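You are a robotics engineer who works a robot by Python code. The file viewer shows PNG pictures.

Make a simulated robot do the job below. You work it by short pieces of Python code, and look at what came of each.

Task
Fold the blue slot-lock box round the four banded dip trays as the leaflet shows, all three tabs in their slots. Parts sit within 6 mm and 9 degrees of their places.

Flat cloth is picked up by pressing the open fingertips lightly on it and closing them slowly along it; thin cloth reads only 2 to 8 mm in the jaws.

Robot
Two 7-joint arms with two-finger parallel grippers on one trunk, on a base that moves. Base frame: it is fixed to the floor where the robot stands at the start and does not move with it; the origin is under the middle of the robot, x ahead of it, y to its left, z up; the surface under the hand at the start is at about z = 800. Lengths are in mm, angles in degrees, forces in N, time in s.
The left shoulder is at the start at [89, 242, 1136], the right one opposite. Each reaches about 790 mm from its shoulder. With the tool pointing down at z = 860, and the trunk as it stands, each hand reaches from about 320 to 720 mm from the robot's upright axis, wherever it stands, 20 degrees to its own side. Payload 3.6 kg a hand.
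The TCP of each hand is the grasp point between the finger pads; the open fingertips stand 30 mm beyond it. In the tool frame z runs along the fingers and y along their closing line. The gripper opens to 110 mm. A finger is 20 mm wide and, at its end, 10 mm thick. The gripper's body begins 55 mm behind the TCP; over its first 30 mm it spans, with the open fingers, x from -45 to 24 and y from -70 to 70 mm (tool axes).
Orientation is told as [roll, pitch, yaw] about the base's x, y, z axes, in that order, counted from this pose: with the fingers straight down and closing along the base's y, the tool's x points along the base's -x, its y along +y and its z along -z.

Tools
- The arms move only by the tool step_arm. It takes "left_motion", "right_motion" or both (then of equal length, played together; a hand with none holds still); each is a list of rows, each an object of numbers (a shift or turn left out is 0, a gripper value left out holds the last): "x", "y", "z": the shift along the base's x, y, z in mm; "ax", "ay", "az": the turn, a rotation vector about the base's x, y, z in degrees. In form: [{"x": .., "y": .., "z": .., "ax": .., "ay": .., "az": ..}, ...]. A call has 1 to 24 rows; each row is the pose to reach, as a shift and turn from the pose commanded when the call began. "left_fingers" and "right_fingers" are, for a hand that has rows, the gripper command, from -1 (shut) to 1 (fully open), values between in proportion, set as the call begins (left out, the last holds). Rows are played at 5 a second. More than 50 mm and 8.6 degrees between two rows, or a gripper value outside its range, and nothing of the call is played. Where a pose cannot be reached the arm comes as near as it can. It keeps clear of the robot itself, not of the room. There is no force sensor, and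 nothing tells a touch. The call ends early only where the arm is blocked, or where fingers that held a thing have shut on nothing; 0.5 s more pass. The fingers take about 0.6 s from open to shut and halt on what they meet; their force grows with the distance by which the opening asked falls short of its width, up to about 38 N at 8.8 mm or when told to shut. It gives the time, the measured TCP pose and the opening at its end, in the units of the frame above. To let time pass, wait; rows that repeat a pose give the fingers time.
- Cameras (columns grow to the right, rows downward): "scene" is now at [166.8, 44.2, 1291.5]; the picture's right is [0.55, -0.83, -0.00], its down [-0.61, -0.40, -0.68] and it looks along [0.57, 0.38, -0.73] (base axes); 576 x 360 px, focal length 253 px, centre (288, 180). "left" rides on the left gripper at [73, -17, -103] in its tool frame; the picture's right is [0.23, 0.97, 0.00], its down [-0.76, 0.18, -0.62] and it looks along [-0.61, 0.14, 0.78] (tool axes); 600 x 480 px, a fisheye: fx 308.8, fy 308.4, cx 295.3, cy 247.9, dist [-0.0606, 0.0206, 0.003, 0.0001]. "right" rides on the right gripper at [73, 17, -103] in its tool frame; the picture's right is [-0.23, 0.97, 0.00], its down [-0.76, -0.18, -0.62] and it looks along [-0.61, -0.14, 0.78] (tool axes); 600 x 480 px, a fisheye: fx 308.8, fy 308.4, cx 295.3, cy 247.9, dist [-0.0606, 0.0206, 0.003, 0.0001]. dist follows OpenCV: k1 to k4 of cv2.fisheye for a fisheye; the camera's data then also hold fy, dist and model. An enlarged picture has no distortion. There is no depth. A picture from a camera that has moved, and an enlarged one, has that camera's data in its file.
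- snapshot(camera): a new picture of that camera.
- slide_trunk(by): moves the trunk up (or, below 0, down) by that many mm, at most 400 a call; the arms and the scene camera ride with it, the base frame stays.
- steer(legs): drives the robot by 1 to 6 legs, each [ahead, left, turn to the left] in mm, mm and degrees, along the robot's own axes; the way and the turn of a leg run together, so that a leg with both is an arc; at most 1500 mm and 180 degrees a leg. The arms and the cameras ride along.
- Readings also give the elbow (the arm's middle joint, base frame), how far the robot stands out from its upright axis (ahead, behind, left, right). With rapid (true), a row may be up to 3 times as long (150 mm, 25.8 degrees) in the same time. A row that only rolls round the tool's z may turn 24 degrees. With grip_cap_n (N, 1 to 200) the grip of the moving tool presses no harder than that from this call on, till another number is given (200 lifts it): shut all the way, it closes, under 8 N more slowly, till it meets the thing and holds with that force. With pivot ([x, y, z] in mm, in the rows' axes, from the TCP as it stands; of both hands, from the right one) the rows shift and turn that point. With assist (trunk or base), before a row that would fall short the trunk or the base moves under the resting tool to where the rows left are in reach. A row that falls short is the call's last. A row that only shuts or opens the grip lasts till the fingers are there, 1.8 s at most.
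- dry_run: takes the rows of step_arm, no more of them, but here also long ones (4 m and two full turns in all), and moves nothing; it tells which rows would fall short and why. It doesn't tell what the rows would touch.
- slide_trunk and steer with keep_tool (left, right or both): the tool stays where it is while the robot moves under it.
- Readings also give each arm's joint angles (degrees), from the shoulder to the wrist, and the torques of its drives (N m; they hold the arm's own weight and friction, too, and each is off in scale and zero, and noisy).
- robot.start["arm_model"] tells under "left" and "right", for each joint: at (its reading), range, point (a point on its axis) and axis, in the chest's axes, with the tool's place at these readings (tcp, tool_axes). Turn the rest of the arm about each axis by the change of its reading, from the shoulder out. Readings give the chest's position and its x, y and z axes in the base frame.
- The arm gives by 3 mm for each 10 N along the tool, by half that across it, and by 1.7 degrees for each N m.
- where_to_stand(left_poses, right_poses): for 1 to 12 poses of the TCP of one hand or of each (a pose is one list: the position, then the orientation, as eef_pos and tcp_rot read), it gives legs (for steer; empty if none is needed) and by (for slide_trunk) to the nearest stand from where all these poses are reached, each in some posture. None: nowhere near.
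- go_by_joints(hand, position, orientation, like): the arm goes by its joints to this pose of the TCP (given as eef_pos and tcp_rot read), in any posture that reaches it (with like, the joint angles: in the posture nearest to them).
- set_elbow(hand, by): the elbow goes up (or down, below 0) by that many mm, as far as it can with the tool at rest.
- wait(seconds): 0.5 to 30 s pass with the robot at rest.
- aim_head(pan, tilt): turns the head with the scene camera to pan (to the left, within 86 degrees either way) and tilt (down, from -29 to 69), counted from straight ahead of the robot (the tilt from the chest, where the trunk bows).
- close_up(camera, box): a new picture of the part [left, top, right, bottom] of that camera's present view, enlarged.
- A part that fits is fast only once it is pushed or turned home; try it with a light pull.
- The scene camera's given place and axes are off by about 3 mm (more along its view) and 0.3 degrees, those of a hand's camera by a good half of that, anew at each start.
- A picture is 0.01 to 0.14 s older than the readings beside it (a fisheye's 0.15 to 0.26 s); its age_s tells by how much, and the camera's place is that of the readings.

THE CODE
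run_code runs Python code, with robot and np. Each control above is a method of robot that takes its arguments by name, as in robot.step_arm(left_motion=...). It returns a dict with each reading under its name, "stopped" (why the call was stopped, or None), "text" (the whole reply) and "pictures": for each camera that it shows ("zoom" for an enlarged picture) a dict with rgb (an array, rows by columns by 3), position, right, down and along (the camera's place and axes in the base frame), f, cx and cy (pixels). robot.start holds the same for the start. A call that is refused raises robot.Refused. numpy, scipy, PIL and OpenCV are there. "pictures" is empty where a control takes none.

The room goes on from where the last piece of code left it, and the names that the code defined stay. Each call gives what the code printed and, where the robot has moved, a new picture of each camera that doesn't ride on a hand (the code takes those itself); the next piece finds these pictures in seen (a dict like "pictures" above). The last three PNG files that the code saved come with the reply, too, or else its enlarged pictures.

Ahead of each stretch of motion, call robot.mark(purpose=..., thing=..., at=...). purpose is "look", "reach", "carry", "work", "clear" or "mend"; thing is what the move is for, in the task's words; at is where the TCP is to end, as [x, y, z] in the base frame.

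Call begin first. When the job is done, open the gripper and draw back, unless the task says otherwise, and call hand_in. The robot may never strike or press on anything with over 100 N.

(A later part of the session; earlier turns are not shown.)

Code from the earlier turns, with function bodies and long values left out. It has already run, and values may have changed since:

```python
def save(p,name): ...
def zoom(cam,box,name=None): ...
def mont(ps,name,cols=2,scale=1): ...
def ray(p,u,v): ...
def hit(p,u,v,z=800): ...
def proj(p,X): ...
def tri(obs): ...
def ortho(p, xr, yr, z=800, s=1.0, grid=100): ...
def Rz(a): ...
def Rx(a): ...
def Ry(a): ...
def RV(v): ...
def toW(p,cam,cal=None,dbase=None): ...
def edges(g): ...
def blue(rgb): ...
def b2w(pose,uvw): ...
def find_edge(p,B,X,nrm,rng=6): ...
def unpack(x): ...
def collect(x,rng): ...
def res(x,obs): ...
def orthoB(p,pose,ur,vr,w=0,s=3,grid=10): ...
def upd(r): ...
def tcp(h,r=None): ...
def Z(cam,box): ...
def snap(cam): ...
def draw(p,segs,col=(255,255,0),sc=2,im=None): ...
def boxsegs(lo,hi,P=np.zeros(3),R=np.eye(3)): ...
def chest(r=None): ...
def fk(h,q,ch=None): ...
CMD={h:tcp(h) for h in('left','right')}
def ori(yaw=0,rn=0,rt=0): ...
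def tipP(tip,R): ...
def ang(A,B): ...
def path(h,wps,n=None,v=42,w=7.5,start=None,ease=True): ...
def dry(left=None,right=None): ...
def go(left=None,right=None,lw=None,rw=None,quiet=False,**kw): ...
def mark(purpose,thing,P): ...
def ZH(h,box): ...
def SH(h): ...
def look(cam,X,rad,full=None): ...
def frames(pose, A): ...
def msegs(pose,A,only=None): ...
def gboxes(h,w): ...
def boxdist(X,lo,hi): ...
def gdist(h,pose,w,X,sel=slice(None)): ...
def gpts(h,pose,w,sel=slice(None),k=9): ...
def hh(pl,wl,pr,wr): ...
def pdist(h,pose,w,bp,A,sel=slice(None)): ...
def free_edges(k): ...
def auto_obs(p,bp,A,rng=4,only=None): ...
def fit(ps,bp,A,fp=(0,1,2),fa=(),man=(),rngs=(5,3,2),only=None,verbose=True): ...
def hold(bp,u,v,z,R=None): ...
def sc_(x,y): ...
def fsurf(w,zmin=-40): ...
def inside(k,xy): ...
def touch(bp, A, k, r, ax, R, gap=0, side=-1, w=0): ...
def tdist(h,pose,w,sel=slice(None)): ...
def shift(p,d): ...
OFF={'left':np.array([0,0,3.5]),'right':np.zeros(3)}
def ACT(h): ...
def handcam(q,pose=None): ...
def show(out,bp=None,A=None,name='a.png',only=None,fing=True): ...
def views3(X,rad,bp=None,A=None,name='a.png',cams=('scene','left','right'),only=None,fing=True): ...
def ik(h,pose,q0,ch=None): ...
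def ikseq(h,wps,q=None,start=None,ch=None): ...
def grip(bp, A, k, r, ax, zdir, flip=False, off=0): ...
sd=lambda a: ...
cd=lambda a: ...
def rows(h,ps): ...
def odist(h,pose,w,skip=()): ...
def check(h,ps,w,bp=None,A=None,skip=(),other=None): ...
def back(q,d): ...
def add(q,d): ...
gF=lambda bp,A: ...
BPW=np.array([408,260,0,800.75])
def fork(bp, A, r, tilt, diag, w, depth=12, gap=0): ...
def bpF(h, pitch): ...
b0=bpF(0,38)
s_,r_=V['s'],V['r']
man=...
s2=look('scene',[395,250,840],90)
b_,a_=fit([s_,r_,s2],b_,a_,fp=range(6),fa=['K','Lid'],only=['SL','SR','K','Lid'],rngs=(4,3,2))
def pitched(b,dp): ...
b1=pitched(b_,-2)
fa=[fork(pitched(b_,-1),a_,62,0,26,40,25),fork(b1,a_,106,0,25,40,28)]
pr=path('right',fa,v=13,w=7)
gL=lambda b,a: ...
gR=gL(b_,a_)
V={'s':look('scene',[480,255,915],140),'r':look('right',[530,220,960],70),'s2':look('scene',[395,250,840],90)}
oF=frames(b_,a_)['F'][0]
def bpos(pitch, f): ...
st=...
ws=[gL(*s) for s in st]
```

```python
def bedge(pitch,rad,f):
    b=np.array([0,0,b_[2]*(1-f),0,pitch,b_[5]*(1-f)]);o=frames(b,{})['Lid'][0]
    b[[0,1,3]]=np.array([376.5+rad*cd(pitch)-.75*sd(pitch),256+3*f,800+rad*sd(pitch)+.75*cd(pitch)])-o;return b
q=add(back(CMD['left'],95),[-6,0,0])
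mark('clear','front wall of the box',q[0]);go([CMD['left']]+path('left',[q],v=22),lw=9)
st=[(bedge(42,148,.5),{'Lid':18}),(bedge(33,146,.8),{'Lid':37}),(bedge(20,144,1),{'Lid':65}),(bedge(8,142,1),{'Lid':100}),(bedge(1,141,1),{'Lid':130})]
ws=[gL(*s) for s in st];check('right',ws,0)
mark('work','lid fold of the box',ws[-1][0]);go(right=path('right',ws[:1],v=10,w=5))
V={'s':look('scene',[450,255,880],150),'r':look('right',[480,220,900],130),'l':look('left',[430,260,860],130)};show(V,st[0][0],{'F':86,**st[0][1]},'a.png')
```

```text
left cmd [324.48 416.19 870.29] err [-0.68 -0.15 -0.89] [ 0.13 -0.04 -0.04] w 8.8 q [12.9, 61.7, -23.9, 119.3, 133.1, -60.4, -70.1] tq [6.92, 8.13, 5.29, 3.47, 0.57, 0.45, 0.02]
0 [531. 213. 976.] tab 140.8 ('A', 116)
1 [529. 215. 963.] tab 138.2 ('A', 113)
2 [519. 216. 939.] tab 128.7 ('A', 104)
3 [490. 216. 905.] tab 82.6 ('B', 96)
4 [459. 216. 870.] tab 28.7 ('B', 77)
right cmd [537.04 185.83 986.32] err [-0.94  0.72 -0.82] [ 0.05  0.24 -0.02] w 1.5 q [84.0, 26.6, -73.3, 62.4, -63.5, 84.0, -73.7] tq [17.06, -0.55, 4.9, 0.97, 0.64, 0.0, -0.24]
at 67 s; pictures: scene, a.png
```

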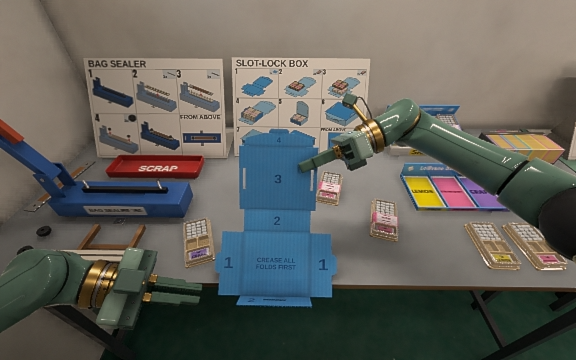

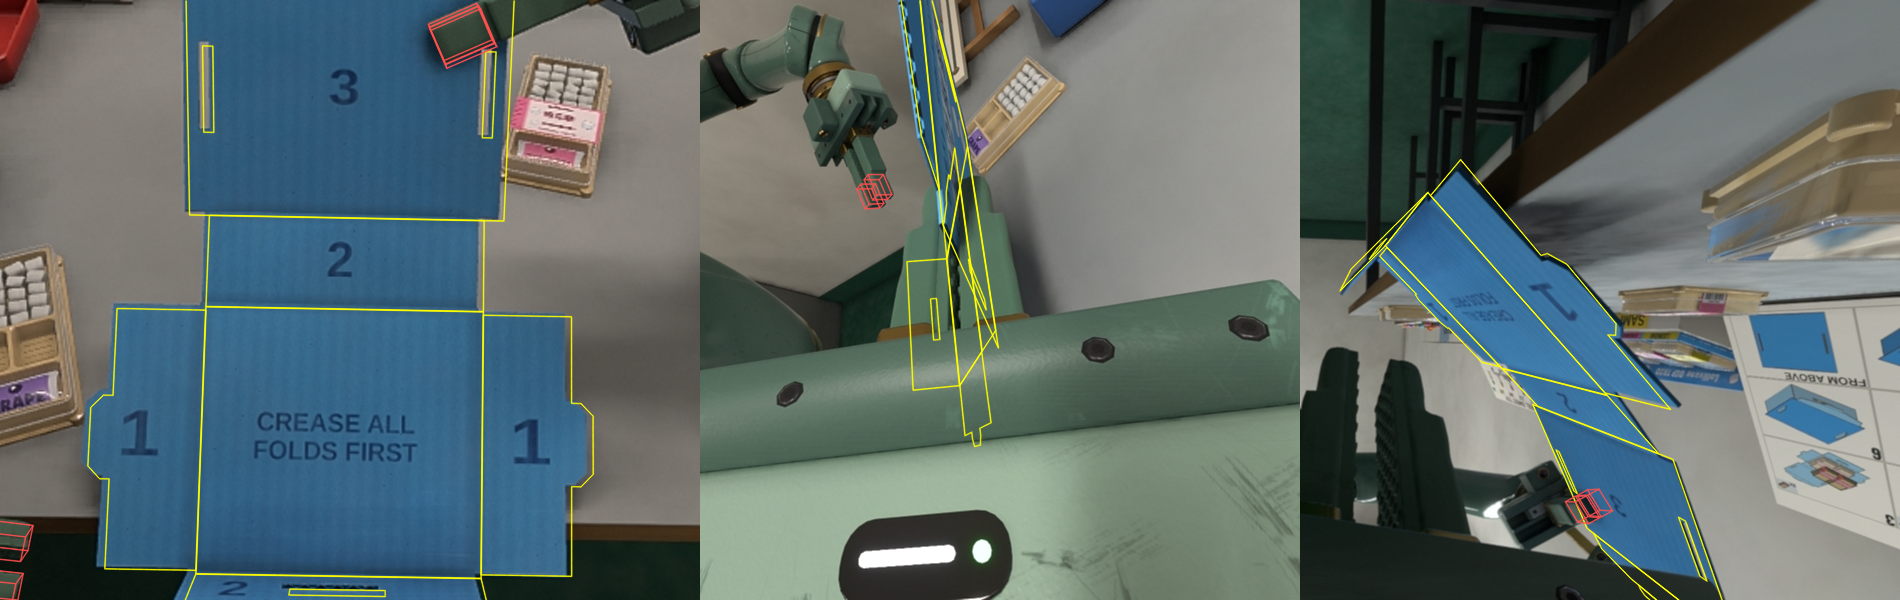

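```python
go(right=path('right',ws[1:2],v=12,w=6))
V={'s':look('scene',[450,255,880],150),'l':look('left',[430,260,860],130)};show(V,st[1][0],{'F':86,**st[1][1]},'a.png')
go(right=path('right',ws[2:],v=15,w=7))
V={'s':look('scene',[450,255,850],150),'r':look('right',[450,220,850],130),'l':look('left',[430,260,840],130)};show(V,st[-1][0],{'F':86,**st[-1][1]},'b.png')
```

```text
right cmd [533.31 187.4  975.09] err [-0.54  1.18  0.61] [-0.18  0.07  0.05] w 1.5 q [83.0, 29.5, -73.9, 69.5, -64.5, 75.1, -75.9] tq [16.59, 1.35, 5.19, 1.05, 0.62, -0.22, -0.16]
right cmd [450.76 188.81 879.95] err [-0.94  0.9   0.85] [-0.02  0.07 -0.15] w 1.5 q [57.8, 44.9, -70.7, 106.2, -84.1, 23.9, -96.6] tq [11.2, 1.85, 4.9, 2.4, 0.26, -0.63, 0.06]
at 71 s; pictures: scene, a.png, b.png
```

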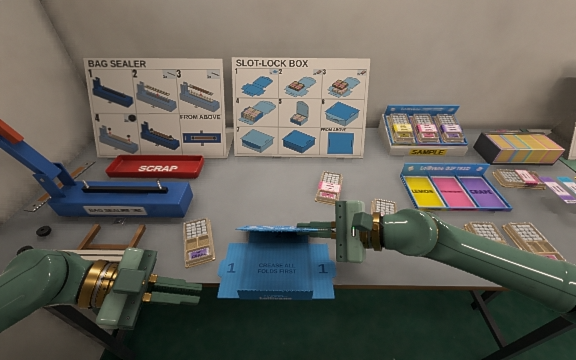

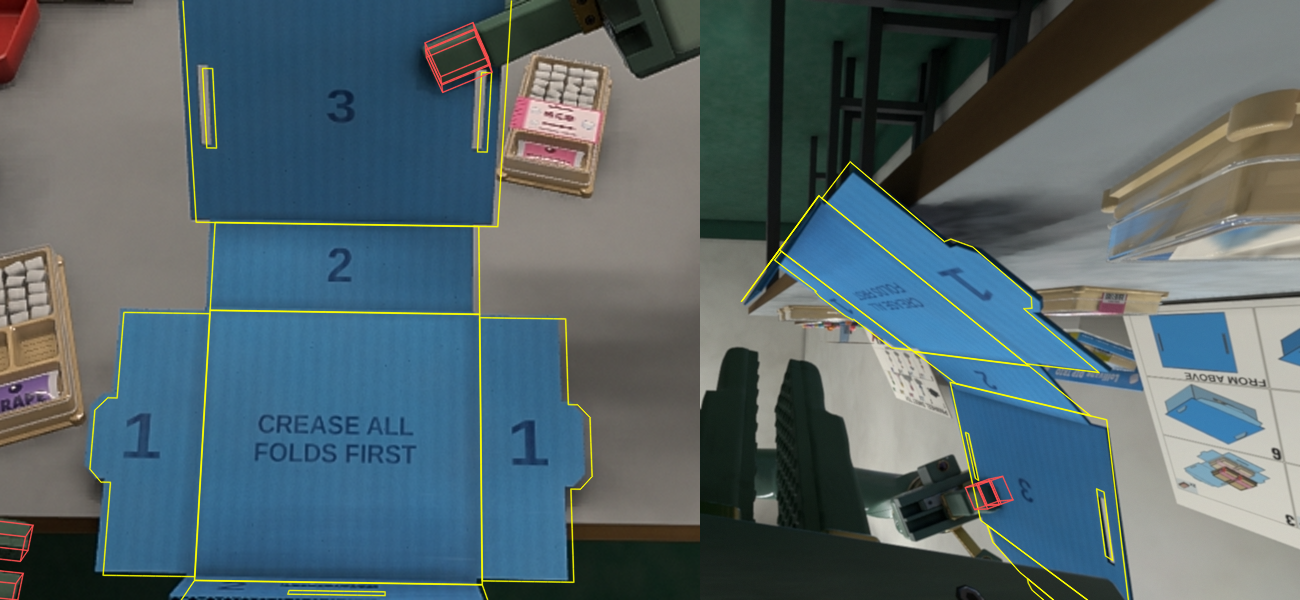

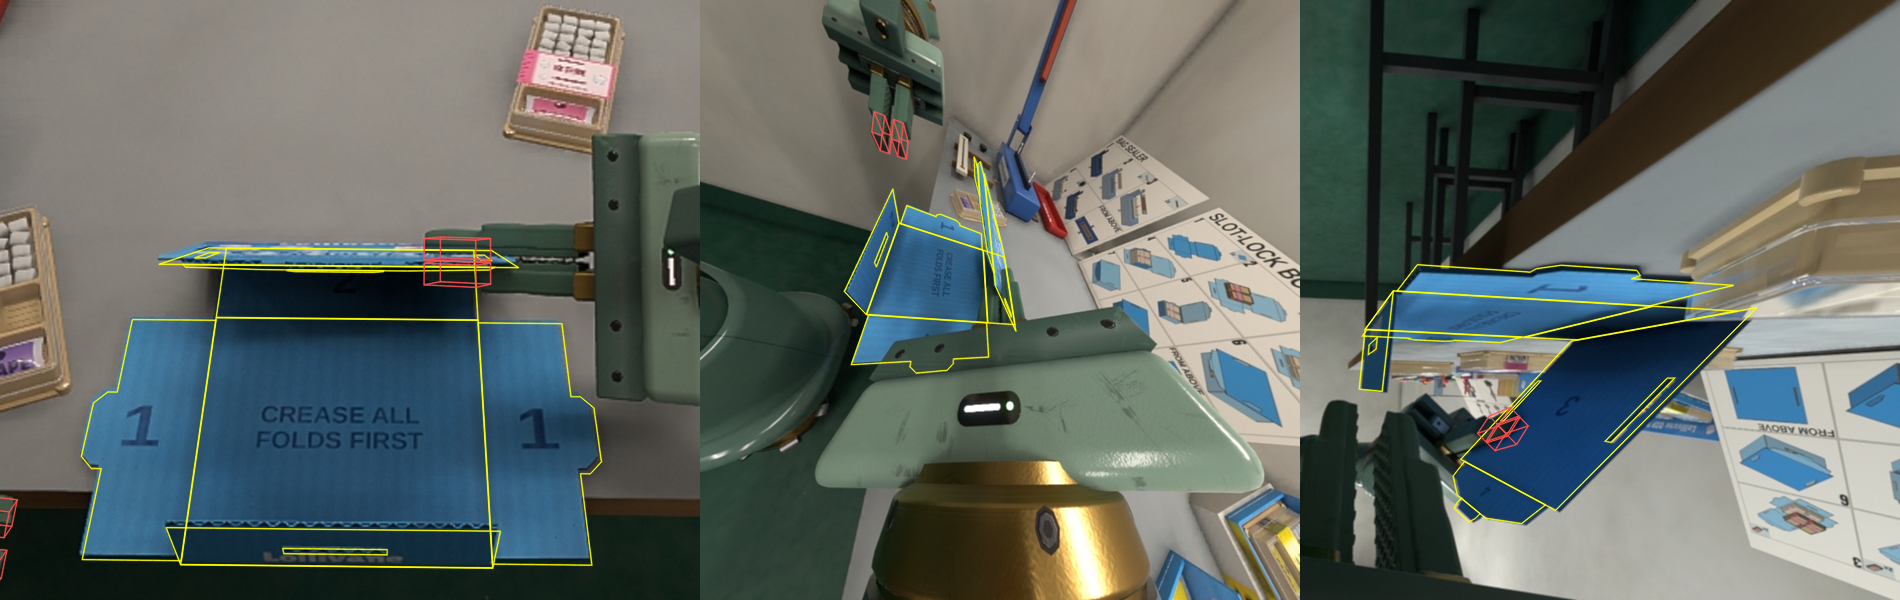

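```python
bb,aa=fit([V['r'],V['s']],st[-1][0],{'F':86,'Lid':130},fp=(0,1,2,3),only=['SL','SR'],rngs=(4,2))
bb,aa=fit([V['r']],st[-1][0],{'F':86,'Lid':130},fp=(0,1,2,3),only=['SL','SR'],rngs=(4,2))
BP=np.array([408.1,260.5,0,800.75]);BPr=np.array([408.1,259,0,800.75])
print(st[-1][0])
RH=ori(-90,rn=-46)
Lh=tipP(b2w(BP,[-7,57,.75+7.2]),RH)
pl=path('left',[add(Lh,[-12,14,42]),add(Lh,[0,0,14]),add(Lh,[0,0,-4])],v=18);check('left',pl,0,BP,{'F':86,'Lid':130})
st=[{'K':k,'Lid':l} for k,l in[(15,115),(30,100),(45,85),(60,70),(75,56),(90,42),(105,28),(120,15),(138,0)]]
ws=[gL(BPr,a) for a in st];check('right',ws,0,BP,[{**a,'F':86} for a in st],other=[Lh]);print([min((v,k) for k,v in pdist('left',Lh,0,BP,a).items() if k in('K','Lid','Fl')) for a in st]);print(dry(left=pl),dry(right=ws))
ikseq('right',[(str(i),w) for i,w in enumerate(ws[::4])])
```

```text
fit [409.59 260.05   0.24 800.8    1.     0.  ] {'F': 86, 'Lid': 130} n {'SL': 23, 'SR': 16} rms 0.33
fit [406.81 259.9   -0.25 799.98   1.     0.  ] {'F': 86, 'Lid': 130} n {'SL': 7, 'SR': 3} rms 0.08
[408.08 259.    -0.   801.3    1.     0.  ]
0 [334. 382. 858.] tab 35.2 ('rack', 41) [('SL', 49.8), ('F', 51.9), ('B', 73.8)]
1 [347. 371. 857.] tab 32.0 ('rack', 42) [('F', 39.7), ('SL', 45.6), ('B', 64.0)]
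2 [359. 360. 855.] tab 34.2 ('rack', 32) [('F', 30.3), ('SL', 44.3), ('B', 56.7)]
3 [369. 351. 854.] tab 40.2 ('rack', 28) [('F', 27.0), ('SL', 43.7), ('B', 51.1)]
4 [378. 343. 853.] tab 44.8 ('rack', 32) [('F', 29.3), ('SL', 43.0), ('B', 46.9)]
5 [385. 335. 851.] tab 43.8 ('grape', 40) [('F', 34.4), ('Lid', 39.8), ('SL', 42.4)]
6 [392. 328. 849.] tab 42.0 ('grape', 37) [('Lid', 31.4), ('Fl', 36.2), ('F', 40.1)]
7 [399. 321. 836.] tab 29.2 ('grape', 21) [('Lid', 24.8), ('B', 27.7), ('SL', 27.8)]
8 [401. 318. 821.] tab 13.8 ('grape', 7) [('Lid', 11.9), ('B', 12.4), ('SL', 13.4)]
9 [401. 318. 810.] tab 2.9 ('grape', 1) [('B', 1.9), ('SL', 4.6), ('Lid', 6.6)]
10 [401. 318. 805.] tab -2.5 ('grape', -2) [('B', -2.0), ('SL', 0.8), ('Lid', 6.6)]
0 [459. 216. 881.] tab 39.7 ('B', 85) [('Lid', -0.8), ('Fl', 17.4), ('SR', 41.4)] hh 115
1 [454. 216. 892.] tab 50.6 ('B', 94) [('Lid', -0.8), ('Fl', 17.4), ('SR', 51.6)] hh 120
2 [447. 216. 901.] tab 60.0 ('B', 105) [('Lid', -0.8), ('Fl', 17.4), ('SR', 60.7)] hh 125
3 [438. 216. 908.] tab 67.2 ('B', 115) [('Lid', -0.8), ('Fl', 17.4), ('T', 62.0)] hh 127
4 [425. 216. 912.] tab 70.1 ('B', 125) [('Lid', -0.8), ('Fl', 17.4), ('T', 62.0)] hh 127
5 [413. 216. 912.] tab 70.0 ('B', 133) [('Lid', -0.8), ('Fl', 17.4), ('T', 62.0)] hh 127
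6 [400. 216. 910.] tab 68.5 ('B', 140) [('Lid', -0.8), ('Fl', 17.4), ('T', 62.0)] hh 127
7 [386. 216. 903.] tab 64.7 ('B', 144) [('Lid', -0.8), ('Fl', 17.4), ('F', 58.1)] hh 123
8 [372. 216. 891.] tab 59.4 ('B', 147) [('Lid', -0.8), ('Fl', 17.4), ('F', 39.8)] hh 117
[(6.6, 'Lid'), (6.7, 'Lid'), (6.6, 'Lid'), (6.6, 'Lid'), (6.6, 'Lid'), (6.6, 'Lid'), (6.6, 'Lid'), (6.6, 'Lid'), (3.0, 'Lid')]
every row is in reach every row is in reach
0 [ 59.  45. -71. 107. -85.  25. -94.] err 0.0 elbow [ 227. -214.  984.] wrist [399.  17. 952.]
1 [  59.   49.  -70.  118. -101.   24.  -76.] err 0.1 elbow [ 216. -231.  994.] wrist [365.  17. 982.]
2 [  45.   52.  -65.  127. -123.   21.  -67.] err 0.0 elbow [ 172. -241.  965.] wrist [303.  17. 953.]
at 71 s; pictures: scene
```

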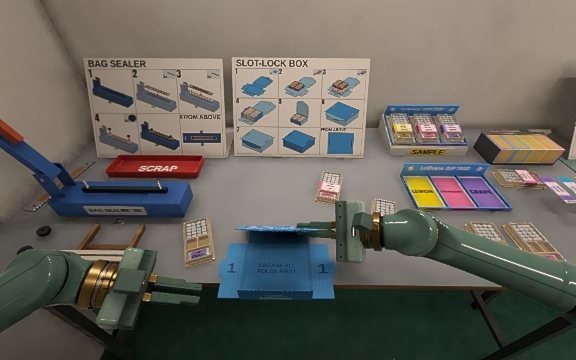

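```python
RH=Rz(15)@ori(-90,rn=-47)
Lh=tipP(b2w(BP,[-7,57,.75+7.3]),RH)
pl=path('left',[add(Lh,[-12,14,42]),add(Lh,[0,0,14]),add(Lh,[0,0,-3.5])],v=18);check('left',pl[3::2]+pl[-1:],0,BP,{'F':86,'Lid':130})
st[-1]={'K':136,'Lid':0};ws=[gL(BPr,a) for a in st]
print([min((v,k) for k,v in pdist('left',Lh,0,BP,a).items() if k in('K','Lid','Fl')) for a in st])
mark('reach','floor of the box',Lh[0]);go(pl,lw=0)
OFF['left']=np.array([0,0,2.5])
mark('work','back wall of the box',ws[-1][0]);go(right=path('right',ws[:3],v=8))
V={'s':look('scene',[430,255,850],130),'r':look('right',[430,240,840],110),'l':look('left',[430,260,830],110)};show(V,BP,{'F':86,**st[2]},'b.png')
```

```text
0 [372. 347. 854.] tab 45.7 ('rack', 54) [('F', 26.6), ('SL', 43.5), ('B', 48.1)]
1 [390. 331. 851.] tab 43.4 ('grape', 59) [('F', 36.7), ('Lid', 39.6), ('SL', 41.9)]
2 [401. 318. 823.] tab 15.5 ('grape', 37) [('B', 14.0), ('SL', 14.4), ('Lid', 20.7)]
3 [401. 318. 805.] tab -2.0 ('grape', 20) [('B', -2.4), ('SL', -0.4), ('Lid', 18.0)]
4 [401. 318. 805.] tab -2.0 ('grape', 20) [('B', -2.4), ('SL', -0.4), ('Lid', 18.0)]
[(19.3, 'Lid'), (20.5, 'Lid'), (20.7, 'Lid'), (19.8, 'Lid'), (17.6, 'Lid'), (14.5, 'Lid'), (10.7, 'Lid'), (5.9, 'Lid'), (0.8, 'Lid')]
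left cmd [395.42 338.69 825.76] err [-1.86 -0.23  2.94] [-0.43 -0.33  0.02] w 0.0 q [38.8, 46.2, -47.6, 115.7, 90.4, -63.6, -13.2] tq [6.57, 5.43, 2.51, 1.24, -0.56, -0.7, -0.07]
right cmd [438.84 188.81 910.74] err [-1.42  0.43  0.26] [-0.19  0.3  -0.72] w 1.5 q [64.3, 48.2, -75.5, 112.7, -91.6, 21.4, -81.1] tq [11.56, 2.66, 5.82, 2.69, 0.47, -0.97, -0.07]
at 75 s; pictures: scene, b.png
```

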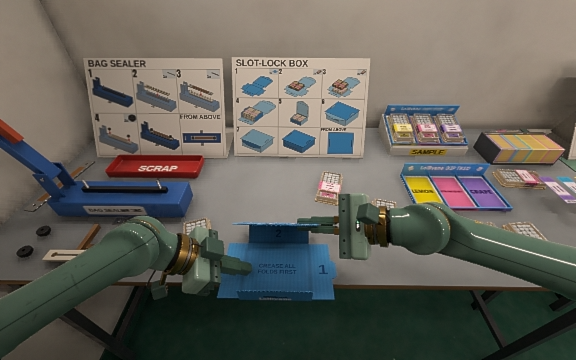

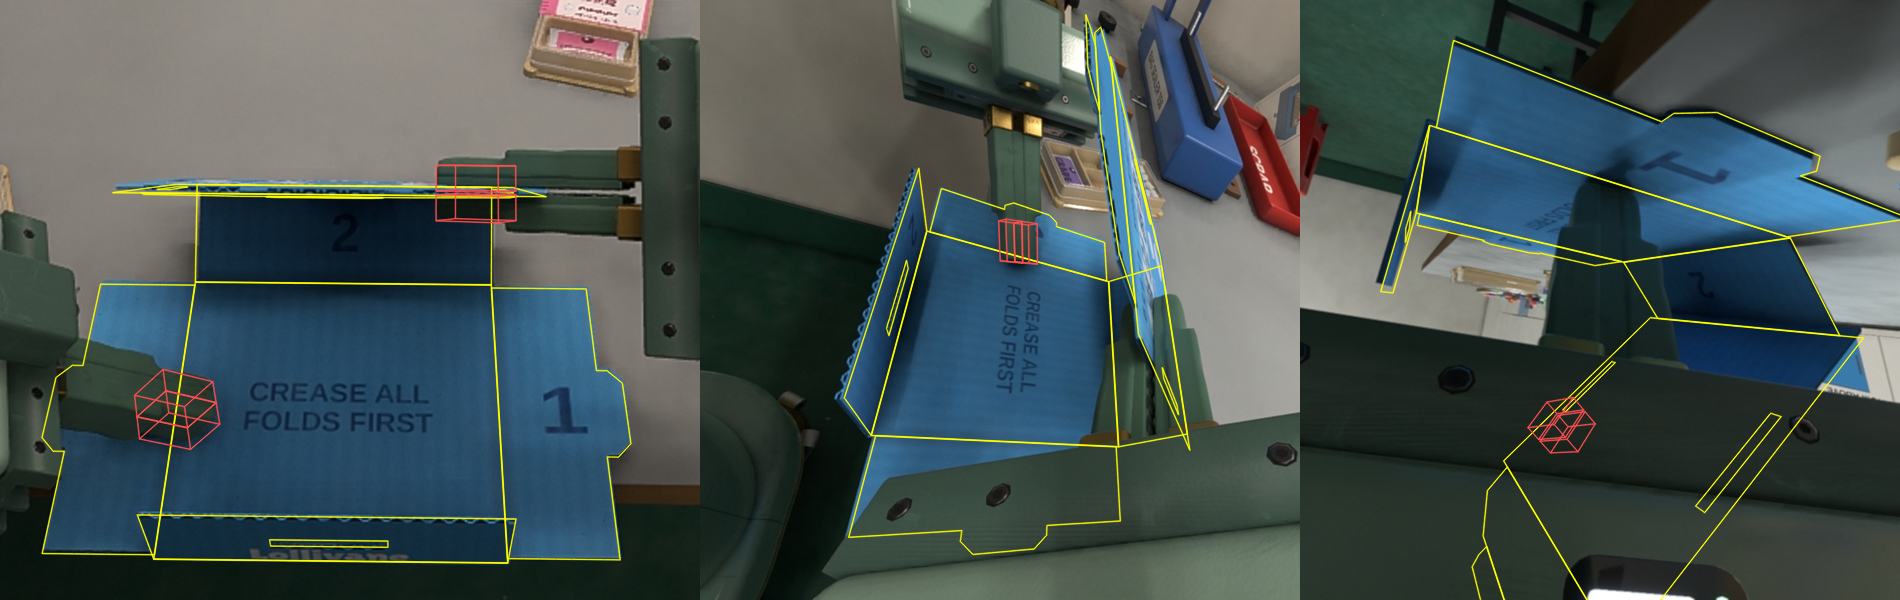

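```python
go(right=path('right',ws[3:],v=11))
V={'s':look('scene',[430,255,850],130),'r':look('right',[430,240,840],110),'l':look('left',[430,260,830],110)};show(V,BP,{'F':86,**st[-1]},'a.png')
rest={'K':68,'Lid':30}
ws2=[gL(BPr,a) for a in({'K':112,'Lid':10},{'K':90,'Lid':20},rest)]
mark('work','lid of the box',ws2[-1][0]);go(right=path('right',ws2,v=16))
go(right=[CMD['right']],rw=36)
V={'s':look('scene',[450,255,880],130),'r':look('right',[470,240,880],110),'l':look('left',[450,260,840],110)};show(V,BP,{'F':86,**rest},'b.png')
```

```text
right cmd [366.3  188.81 902.92] err [-0.44  0.87  1.98] [-0.14 -0.65 -0.54] w 1.5 q [51.1, 53.1, -70.6, 127.4, -128.0, 19.0, -57.2] tq [7.15, 4.48, 3.7, 2.23, 0.42, -0.37, 0.25]
right cmd [474.96 188.81 943.53] err [-1.58  0.11  1.17] [ 0.04 -0.22  0.03] w 1.5 q [72.9, 41.6, -71.6, 98.2, -75.0, 48.3, -76.8] tq [12.7, 2.37, 5.69, 1.24, 0.51, -0.22, 0.02]
right cmd [474.96 188.81 943.53] err [-1.23 -0.09  0.77] [0.16 0.41 0.2 ] w 36.7 q [72.9, 41.6, -71.5, 97.9, -74.8, 48.6, -76.8] tq [13.84, 0.78, 5.58, 1.71, 0.44, -0.45, 0.02]
at 80 s; pictures: scene, a.png, b.png
```

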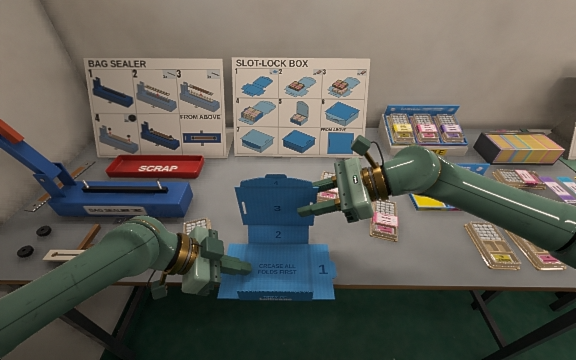

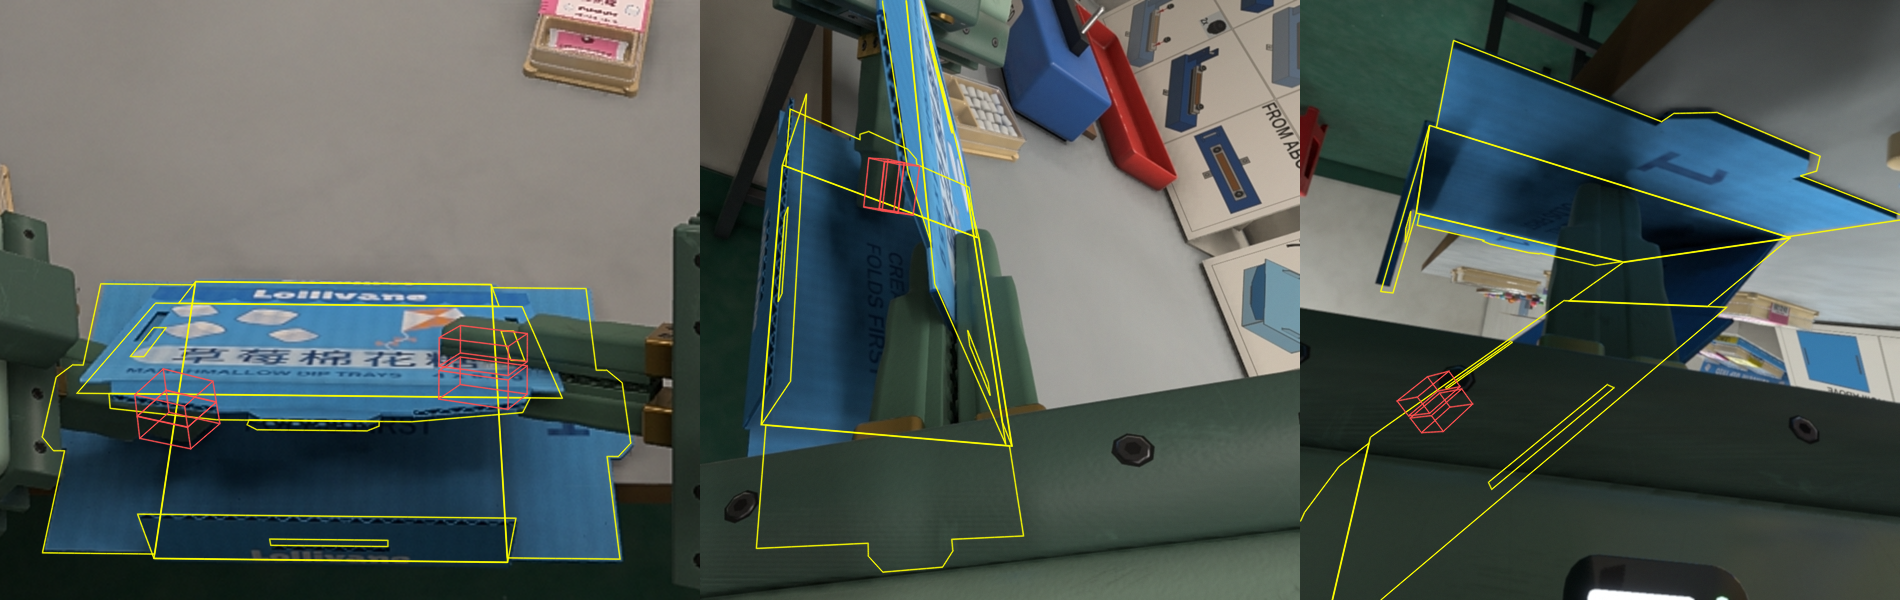

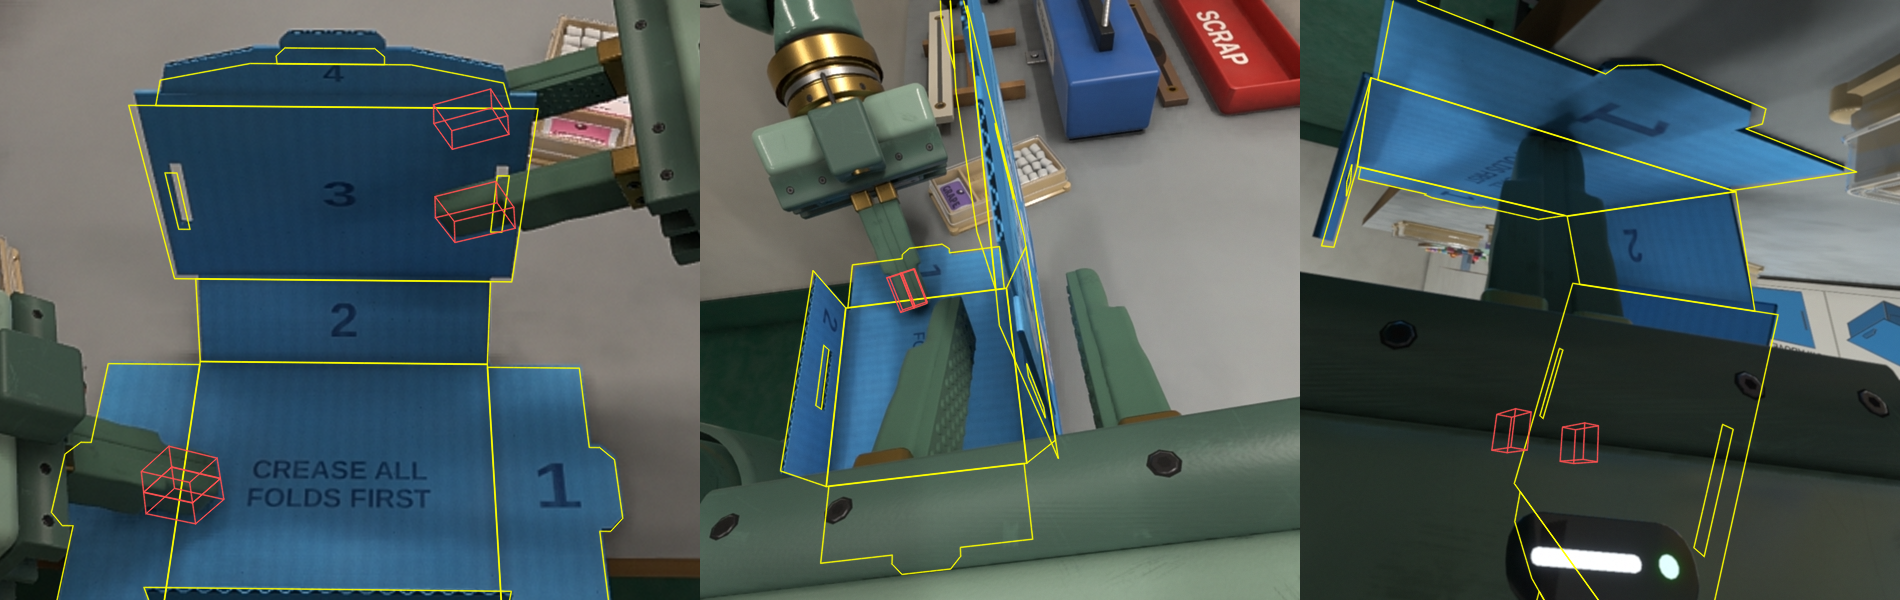

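```python
BP,AN=fit([V['r'],V['l']],BP,{'F':86,'K':67,'Lid':29},fp=(0,1,2),fa=['F','K','Lid'],rngs=(4,3,2))
fit([V['r']],BP,AN,fp=(0,1,2,3),only=['SL','SR']);fit([V['s']],BP,AN,fp=(0,1,2),fa=['K','Lid'])
RS=ori(-90,rn=42)
sched=[(0,44,-53,3),(8,43,-53,0),(20,42,-53,0),(35,40,-53,0),(55,36,-48,0),(75,34,-38,0),(95,33,-26,0),(115,33,-18,0),(135,36,-14,0),(155,41,-12,-.3),(170,43,-12,-.6),(180,43,-12,-.8)]
fw=[]
Lh2=tipP(b2w(BP,[-5,3,.75+7.3]),RH)
for th,r_,ax,gp in sched:
    q=touch(BP,{'SR':th},'SR',r_,ax,RS,gp);fw.append(q);print(th,touch.c,end=' ');check('right',[q],0,BP,{**AN,'SR':th},other=[Lh2])
print(pdist('left',Lh2,0,BP,{**AN,'SR':175}),odist('left',Lh2,0),tdist('left',Lh2,0,slice(4,None)))
p0=path('right',[back(CMD['right'],52),tipP([400,132,880],ori(-90,rn=52)),add(fw[0],[-2,-16,8]),fw[0]],v=24);check('right',p0,36,BP,AN);print(dry(right=p0+fw[1::2]))
```

```text
fit [405.25 258.41  -0.72 800.75] {'F': 91.9, 'K': 60.4, 'Lid': 36.5} n {'SL': 19, 'F': 9, 'K': 3, 'Lid': 5, 'Fl': 4, 'T': 1, 'SR': 7} rms 0.79
fit [410.44 258.97   0.34 798.85] {'F': 91.9, 'K': 60.4, 'Lid': 36.5} n {'SL': 8} rms 0.04
fit [408.53 259.72   0.25 800.75] {'F': 91.9, 'K': 59.2, 'Lid': 36.9} n {'SL': 4, 'K': 6, 'Lid': 21, 'Fl': 8, 'T': 2, 'SR': 12} rms 0.23
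0 [ 43.89 -50.  ] 0 [351. 146. 782.] tab 10.7 ('B', 78) [('SR', 1.4), ('B', 37.6), ('F', 37.8)] hh 107
8 [ 44.11 -43.01] 0 [351. 145. 792.] tab 11.5 ('B', 80) [('SR', -0.3), ('B', 36.4), ('F', 36.7)] hh 106
20 [ 44.25 -43.03] 0 [351. 146. 803.] tab 15.7 ('B', 83) [('SR', -0.1), ('F', 36.0), ('B', 36.7)] hh 104
35 [ 43.49 -43.04] 0 [351. 150. 814.] tab 17.2 ('B', 86) [('SR', -0.2), ('F', 31.6), ('B', 37.0)] hh 100
55 [ 37.15 -38.09] 0 [356. 160. 824.] tab 20.3 ('B', 87) [('SR', 0.4), ('F', 22.0), ('B', 36.2)] hh 90
75 [ 38.51 -28.09] 0 [366. 171. 831.] tab 24.4 ('B', 85) [('SR', 0.6), ('F', 17.6), ('B', 33.9)] hh 78
95 [ 40.32 -16.09] 0 [378. 184. 834.] tab 27.6 ('B', 84) [('SR', 0.1), ('F', 25.7), ('B', 28.7)] hh 65
115 [42.26 -8.09] 0 [386. 199. 833.] tab 26.0 ('B', 87) [('SR', 0.9), ('B', 24.6), ('F', 30.7)] hh 51
135 [46.08 -4.09] 0 [391. 214. 827.] tab 20.5 ('B', 91) [('SR', 0.1), ('B', 19.1), ('F', 33.0)] hh 35
155 [31.55 -1.91] 0 [393. 225. 821.] tab 14.5 ('B', 94) [('SR', 0.7), ('B', 13.1), ('Lid', 30.0)] hh 23
170 [34.64 -1.91] 0 [393. 230. 814.] tab 6.9 ('B', 93) [('SR', -0.4), ('B', 5.5), ('Lid', 29.6)] hh 15
180 [ 35.44 -21.91] 0 [393. 232. 807.] tab 0.7 ('B', 90) [('B', -0.4), ('SR', -0.4), ('F', 27.6)] hh 12
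{'B': -0.0, 'K': 58.0, 'SL': 33.4, 'F': 3.0, 'SR': 12.6, 'Lid': 35.9, 'Fl': 54.4, 'T': 95.4} ('grape', 42) 18.8
0 [477. 204. 939.] tab 125.9 ('B', 125) [('Lid', 14.5), ('Fl', 18.7), ('T', 58.1)]
1 [475. 184. 949.] tab 136.0 ('B', 126) [('Lid', 14.9), ('Fl', 18.9), ('T', 63.8)]
2 [474. 169. 953.] tab 139.8 ('B', 126) [('Lid', 14.5), ('Fl', 21.8), ('T', 73.3)]
3 [467. 159. 948.] tab 135.7 ('B', 124) [('Lid', 15.7), ('Fl', 28.8), ('T', 83.4)]
4 [454. 149. 936.] tab 124.6 ('B', 116) [('Lid', 22.8), ('Fl', 41.5), ('T', 96.6)]
5 [437. 141. 919.] tab 109.2 ('B', 104) [('Lid', 34.2), ('Fl', 59.4), ('K', 91.9)]
6 [418. 135. 901.] tab 92.0 ('B', 90) [('Lid', 50.6), ('Fl', 81.7), ('F', 89.6)]
7 [403. 132. 883.] tab 75.3 ('B', 79) [('Lid', 65.7), ('SR', 74.5), ('F', 75.3)]
8 [390. 131. 866.] tab 58.8 ('B', 72) [('SR', 57.9), ('F', 61.8), ('Lid', 78.2)]
9 [376. 131. 847.] tab 39.5 ('B', 69) [('SR', 39.1), ('F', 52.6), ('B', 73.3)]
10 [364. 130. 827.] tab 19.5 ('B', 71) [('SR', 20.8), ('F', 51.7), ('B', 60.8)]
11 [354. 130. 808.] tab 0.9 ('B', 76) [('SR', 10.4), ('F', 52.1), ('B', 53.3)]
12 [349. 130. 793.] tab -0.5 ('B', 78) [('SR', 6.9), ('B', 51.5), ('F', 52.8)]
13 [350. 138. 785.] tab -2.8 ('B', 78) [('SR', 5.3), ('B', 44.4), ('F', 45.7)]
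14 [351. 146. 782.] tab -5.6 ('B', 78) [('SR', 1.2), ('B', 37.4), ('F', 38.6)]
every row is in reach
at 80 s; pictures: scene
```

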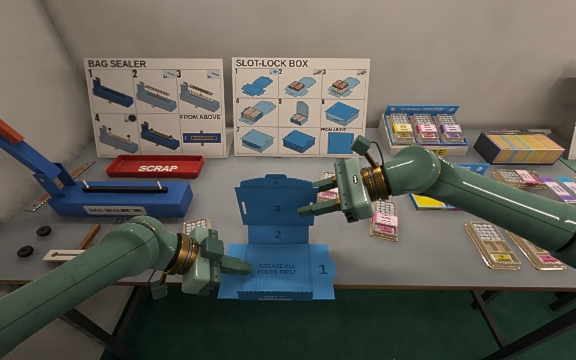

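```python
BP=np.array([408.0,260,0.1,800.75]);AN={'F':86,'K':60,'Lid':36.7}
RH2=Rz(6)@ori(-90,rn=-42)
Lh2=tipP(b2w(BP,[-3,4,.75+6.7]),RH2)
print(pdist('left',Lh2,0,BP,{**AN,'SR':175}),odist('left',Lh2,0),tdist('left',Lh2,0,slice(4,None)))
sched=[(0,43,-53,3),(8,42,-53,0),(20,41,-53,0),(35,39,-53,0),(55,36,-48,0),(75,33,-38,0),(95,31,-26,0),(115,31,-18,0),(135,34,-14,0),(155,40,-12,-.3),(170,43,-12,-.6),(180,43,-12,-.8)]
fw=[touch(BP,{'SR':th},'SR',r_,ax,RS,gp) for th,r_,ax,gp in sched]
print(hh(Lh2,0,fw[-1],0),[tdist('right',q,0) for q in fw])
q=back(CMD['right'],56)
pl=path('left',[add(CMD['left'],[0,0,11]),add(Lh2,[0,0,8]),add(Lh2,[0,0,-3.5])],n=7)
p0=path('right',[tipP([400,132,880],ori(-90,rn=52)),add(fw[0],[-3,-16,8]),fw[0]],v=24,start=q);print([tdist('right',q_,0) for q_ in p0])
mark('reach','right side wall of the box',fw[0][0]);go(right=path('right',[q],n=3));go(pl,p0,rw=0)
V={'s':look('scene',[400,240,810],90),'r':look('right',[380,190,800],70)};show(V,BP,AN,'a.png')
fit([V['r']],BP,AN,fp=(0,1,2,3),only=['SL','SR','K']);fit([V['s']],BP,AN,fp=(0,1,2),only=['SL','SR'])
```

```text
{'B': 0.1, 'K': 43.8, 'SL': 41.4, 'F': 9.6, 'SR': 13.2, 'Lid': 25.3, 'Fl': 36.0, 'T': 75.7} ('grape', 24) 27.6
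14.670496720647344 [6.3, 7.2, 11.3, 13.1, 18.5, 23.4, 25.6, 24.1, 19.0, 14.0, 6.9, 0.7]
[137.1, 123.8, 109.6, 94.7, 79.0, 62.0, 41.9, 20.7, 9.3, 9.8, 8.1, 6.3]
right cmd [471.66 138.06 966.97] err [-2.37  2.18  0.53] [ 0.06  0.06 -0.13] w 36.7 q [72.9, 49.1, -68.1, 100.9, -71.4, 53.7, -81.1] tq [13.06, 2.24, 5.91, 1.05, 0.6, -0.3, -0.05]
left cmd [402.89 283.96 826.99] err [-1.28 -0.14  4.21] [-0.38 -0.19  0.03] w 0.0 q [48.8, 36.0, -55.1, 109.5, 92.7, -74.4, -10.1] tq [10.08, 2.86, 3.39, 1.8, -0.38, -0.37, -0.05]
right cmd [355.2  127.33 802.94] err [-1.55  0.81  0.86] [-0.   0.  -0.2] w 0.0 q [68.4, 53.1, -88.5, 116.1, -106.8, 46.5, -48.8] tq [10.4, 3.24, 4.87, 2.01, 0.25, -0.56, 0.07]
fit [408.16 262.1    0.17 800.32] {'F': 86, 'K': 60, 'Lid': 36.7} n {'SR': 16} rms 0.16
fit [408.3  259.64   0.16 800.75] {'F': 86, 'K': 60, 'Lid': 36.7} n {'SL': 3, 'SR': 16} rms 0.26
at 84 s; pictures: scene, a.png
```

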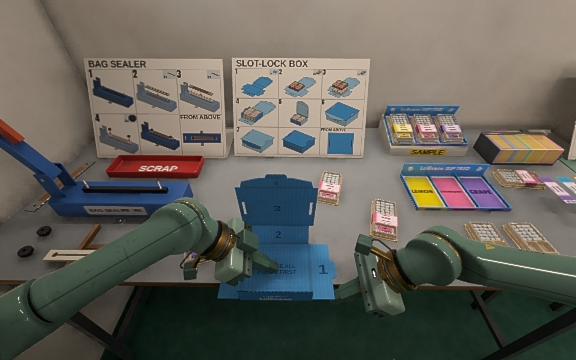

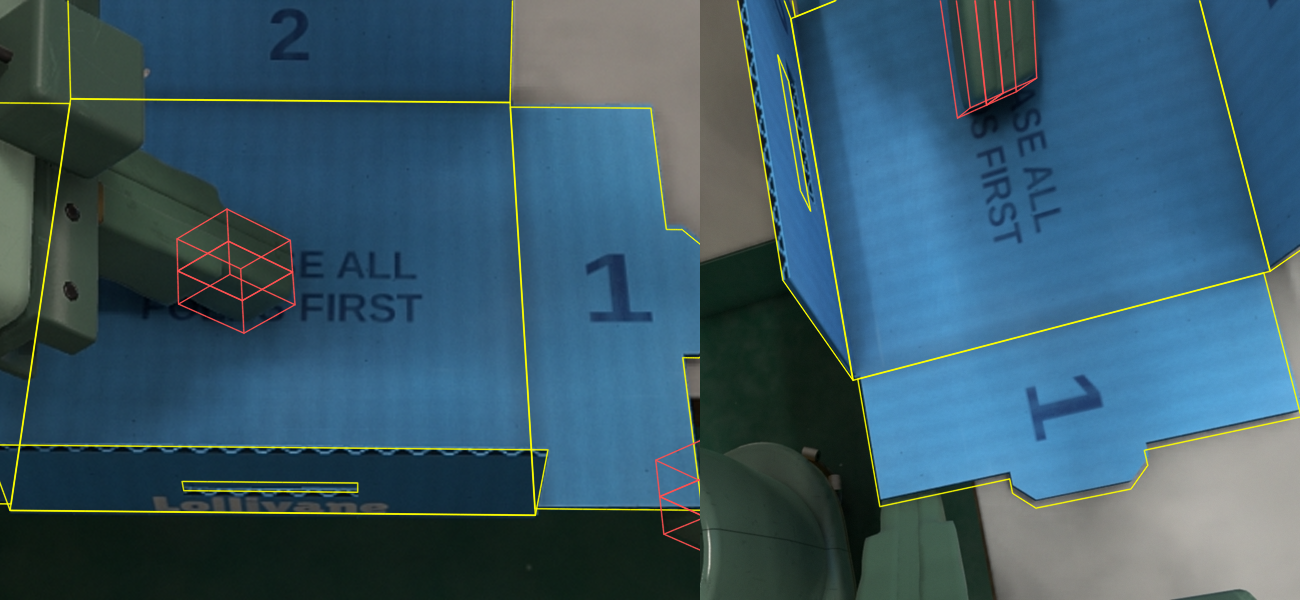

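```python
BPr=BP+[0,1.8,0,-.3]
fw=[touch(BPr,{'SR':th},'SR',r_,ax,RS,gp) for th,r_,ax,gp in sched]
mark('work','right side wall of the box',fw[-1][0]);go(right=path('right',fw[1:6],v=9))
V={'s':look('scene',[400,240,810],90),'r':look('right',[400,200,810],70)};show(V,BP,{**AN,'SR':75},'a.png')
b2,a2=fit([V['s']],BP,{**AN,'SR':75},fp=(0,1,2),only=['SL','K','Lid','F'])
```

```text
right cmd [370.15 154.27 852.12] err [-2.47  1.57  1.18] [-0.2  0.  -0.1] w 0.0 q [74.1, 49.4, -85.8, 117.8, -108.1, 52.8, -42.9] tq [10.45, 1.6, 5.54, 1.9, 0.25, -0.99, -0.01]
fit [410.76 257.81   1.75 800.75] {'F': 86, 'K': 60, 'Lid': 36.7, 'SR': 75} n {'SL': 3, 'F': 2, 'K': 2} rms 0.26
at 86 s; pictures: scene, a.png
```

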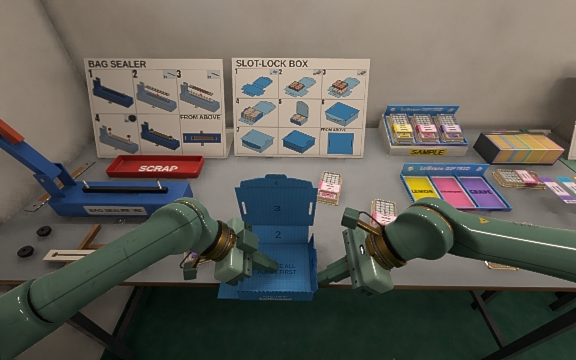

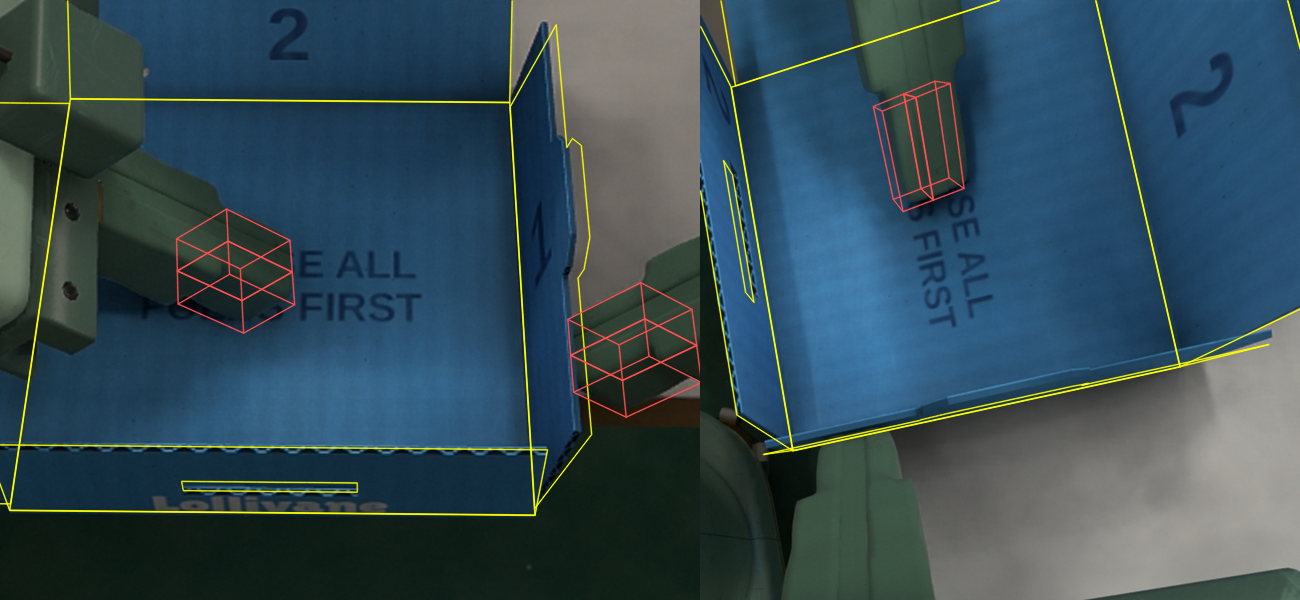

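```python
p=path('right',fw[6:],v=10);go(right=p+[p[-1]]*3)
V={'s':look('scene',[400,240,810],70),'r':look('right',[400,220,805],70),'l':look('left',[400,220,805],60)};show(V,BP,{**AN,'SR':180},'a.png')
e=touch(BPr,{'SR':68},'SR',34,-14,RS)
mark('clear','right side wall of the box',e[0]);go(right=path('right',[fw[9],fw[8],fw[7],add(fw[6],[10,0,0]),e],v=14))
V2={'s':look('scene',[400,240,810],90),'r':look('right',[400,200,810],70)};show(V2,BP,{**AN,'SR':90},'b.png')
```

```text
right cmd [396.05 215.21 829.39] err [-1.93 -0.38  6.51] [ 0.3  -0.15 -0.13] w 0.0 q [75.2, 37.1, -87.8, 107.9, -110.5, 51.3, -39.1] tq [7.91, 0.03, 2.48, 0.47, -0.13, 0.05, -0.03]
right cmd [394.16 150.04 850.46] err [-2.35  1.79  1.34] [-0.   0.  -0.2] w 0.0 q [75.7, 48.2, -85.8, 112.9, -103.3, 53.3, -48.2] tq [10.89, 1.05, 5.47, 1.28, 0.35, -0.5, -0.08]
at 91 s; pictures: scene, a.png, b.png
```

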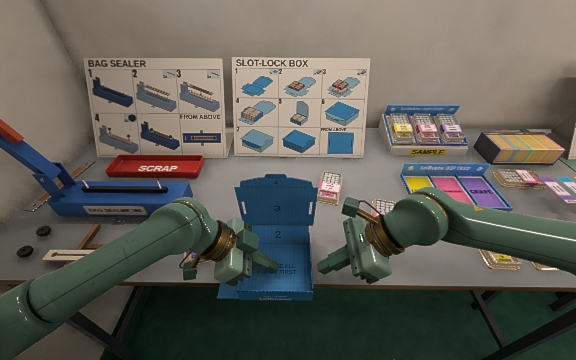

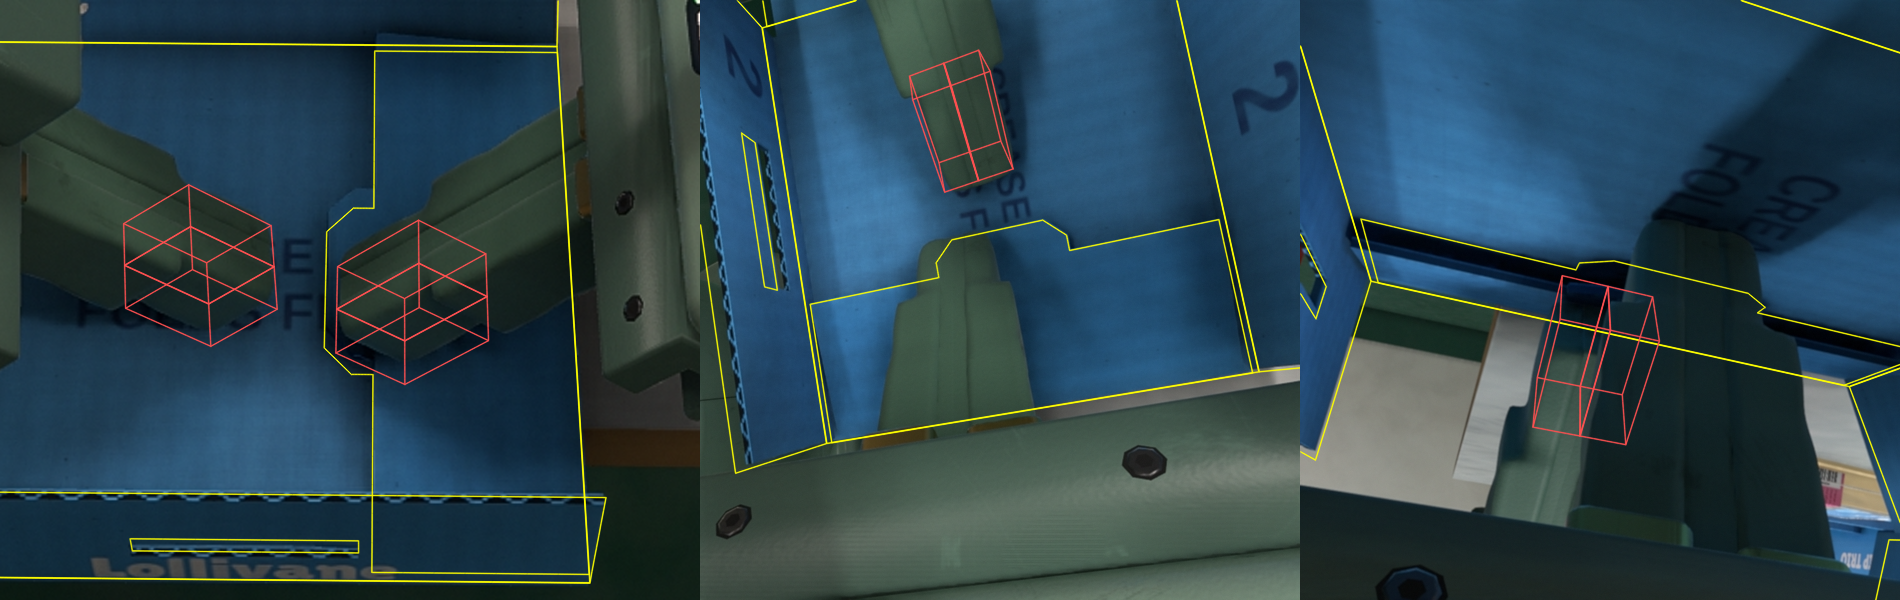

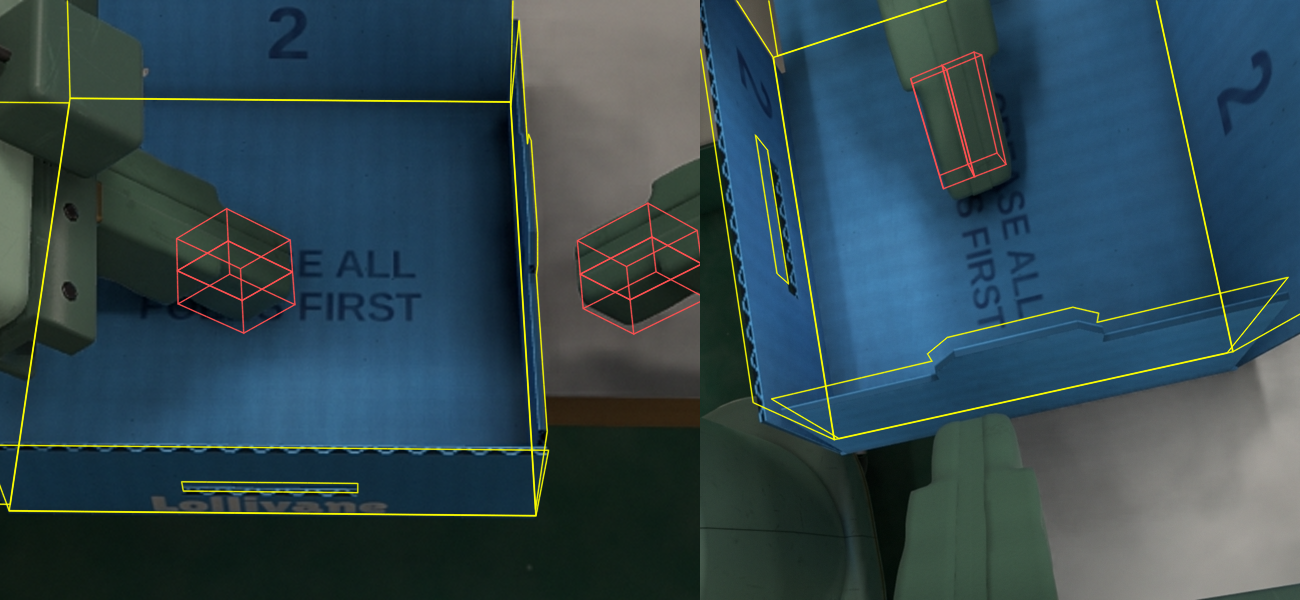

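```python
q=snap('right');h=handcam(q);print(q['position']-h['position'])
V3={'s':look('scene',[400,195,830],55),'r':look('right',[400,200,810],70),'l':look('left',[400,200,825],70)};show(V3,BP,{**AN,'SR':90},'b.png')
```

```text
[-2.   -0.19  2.11]
at 91 s; pictures: b.png
```

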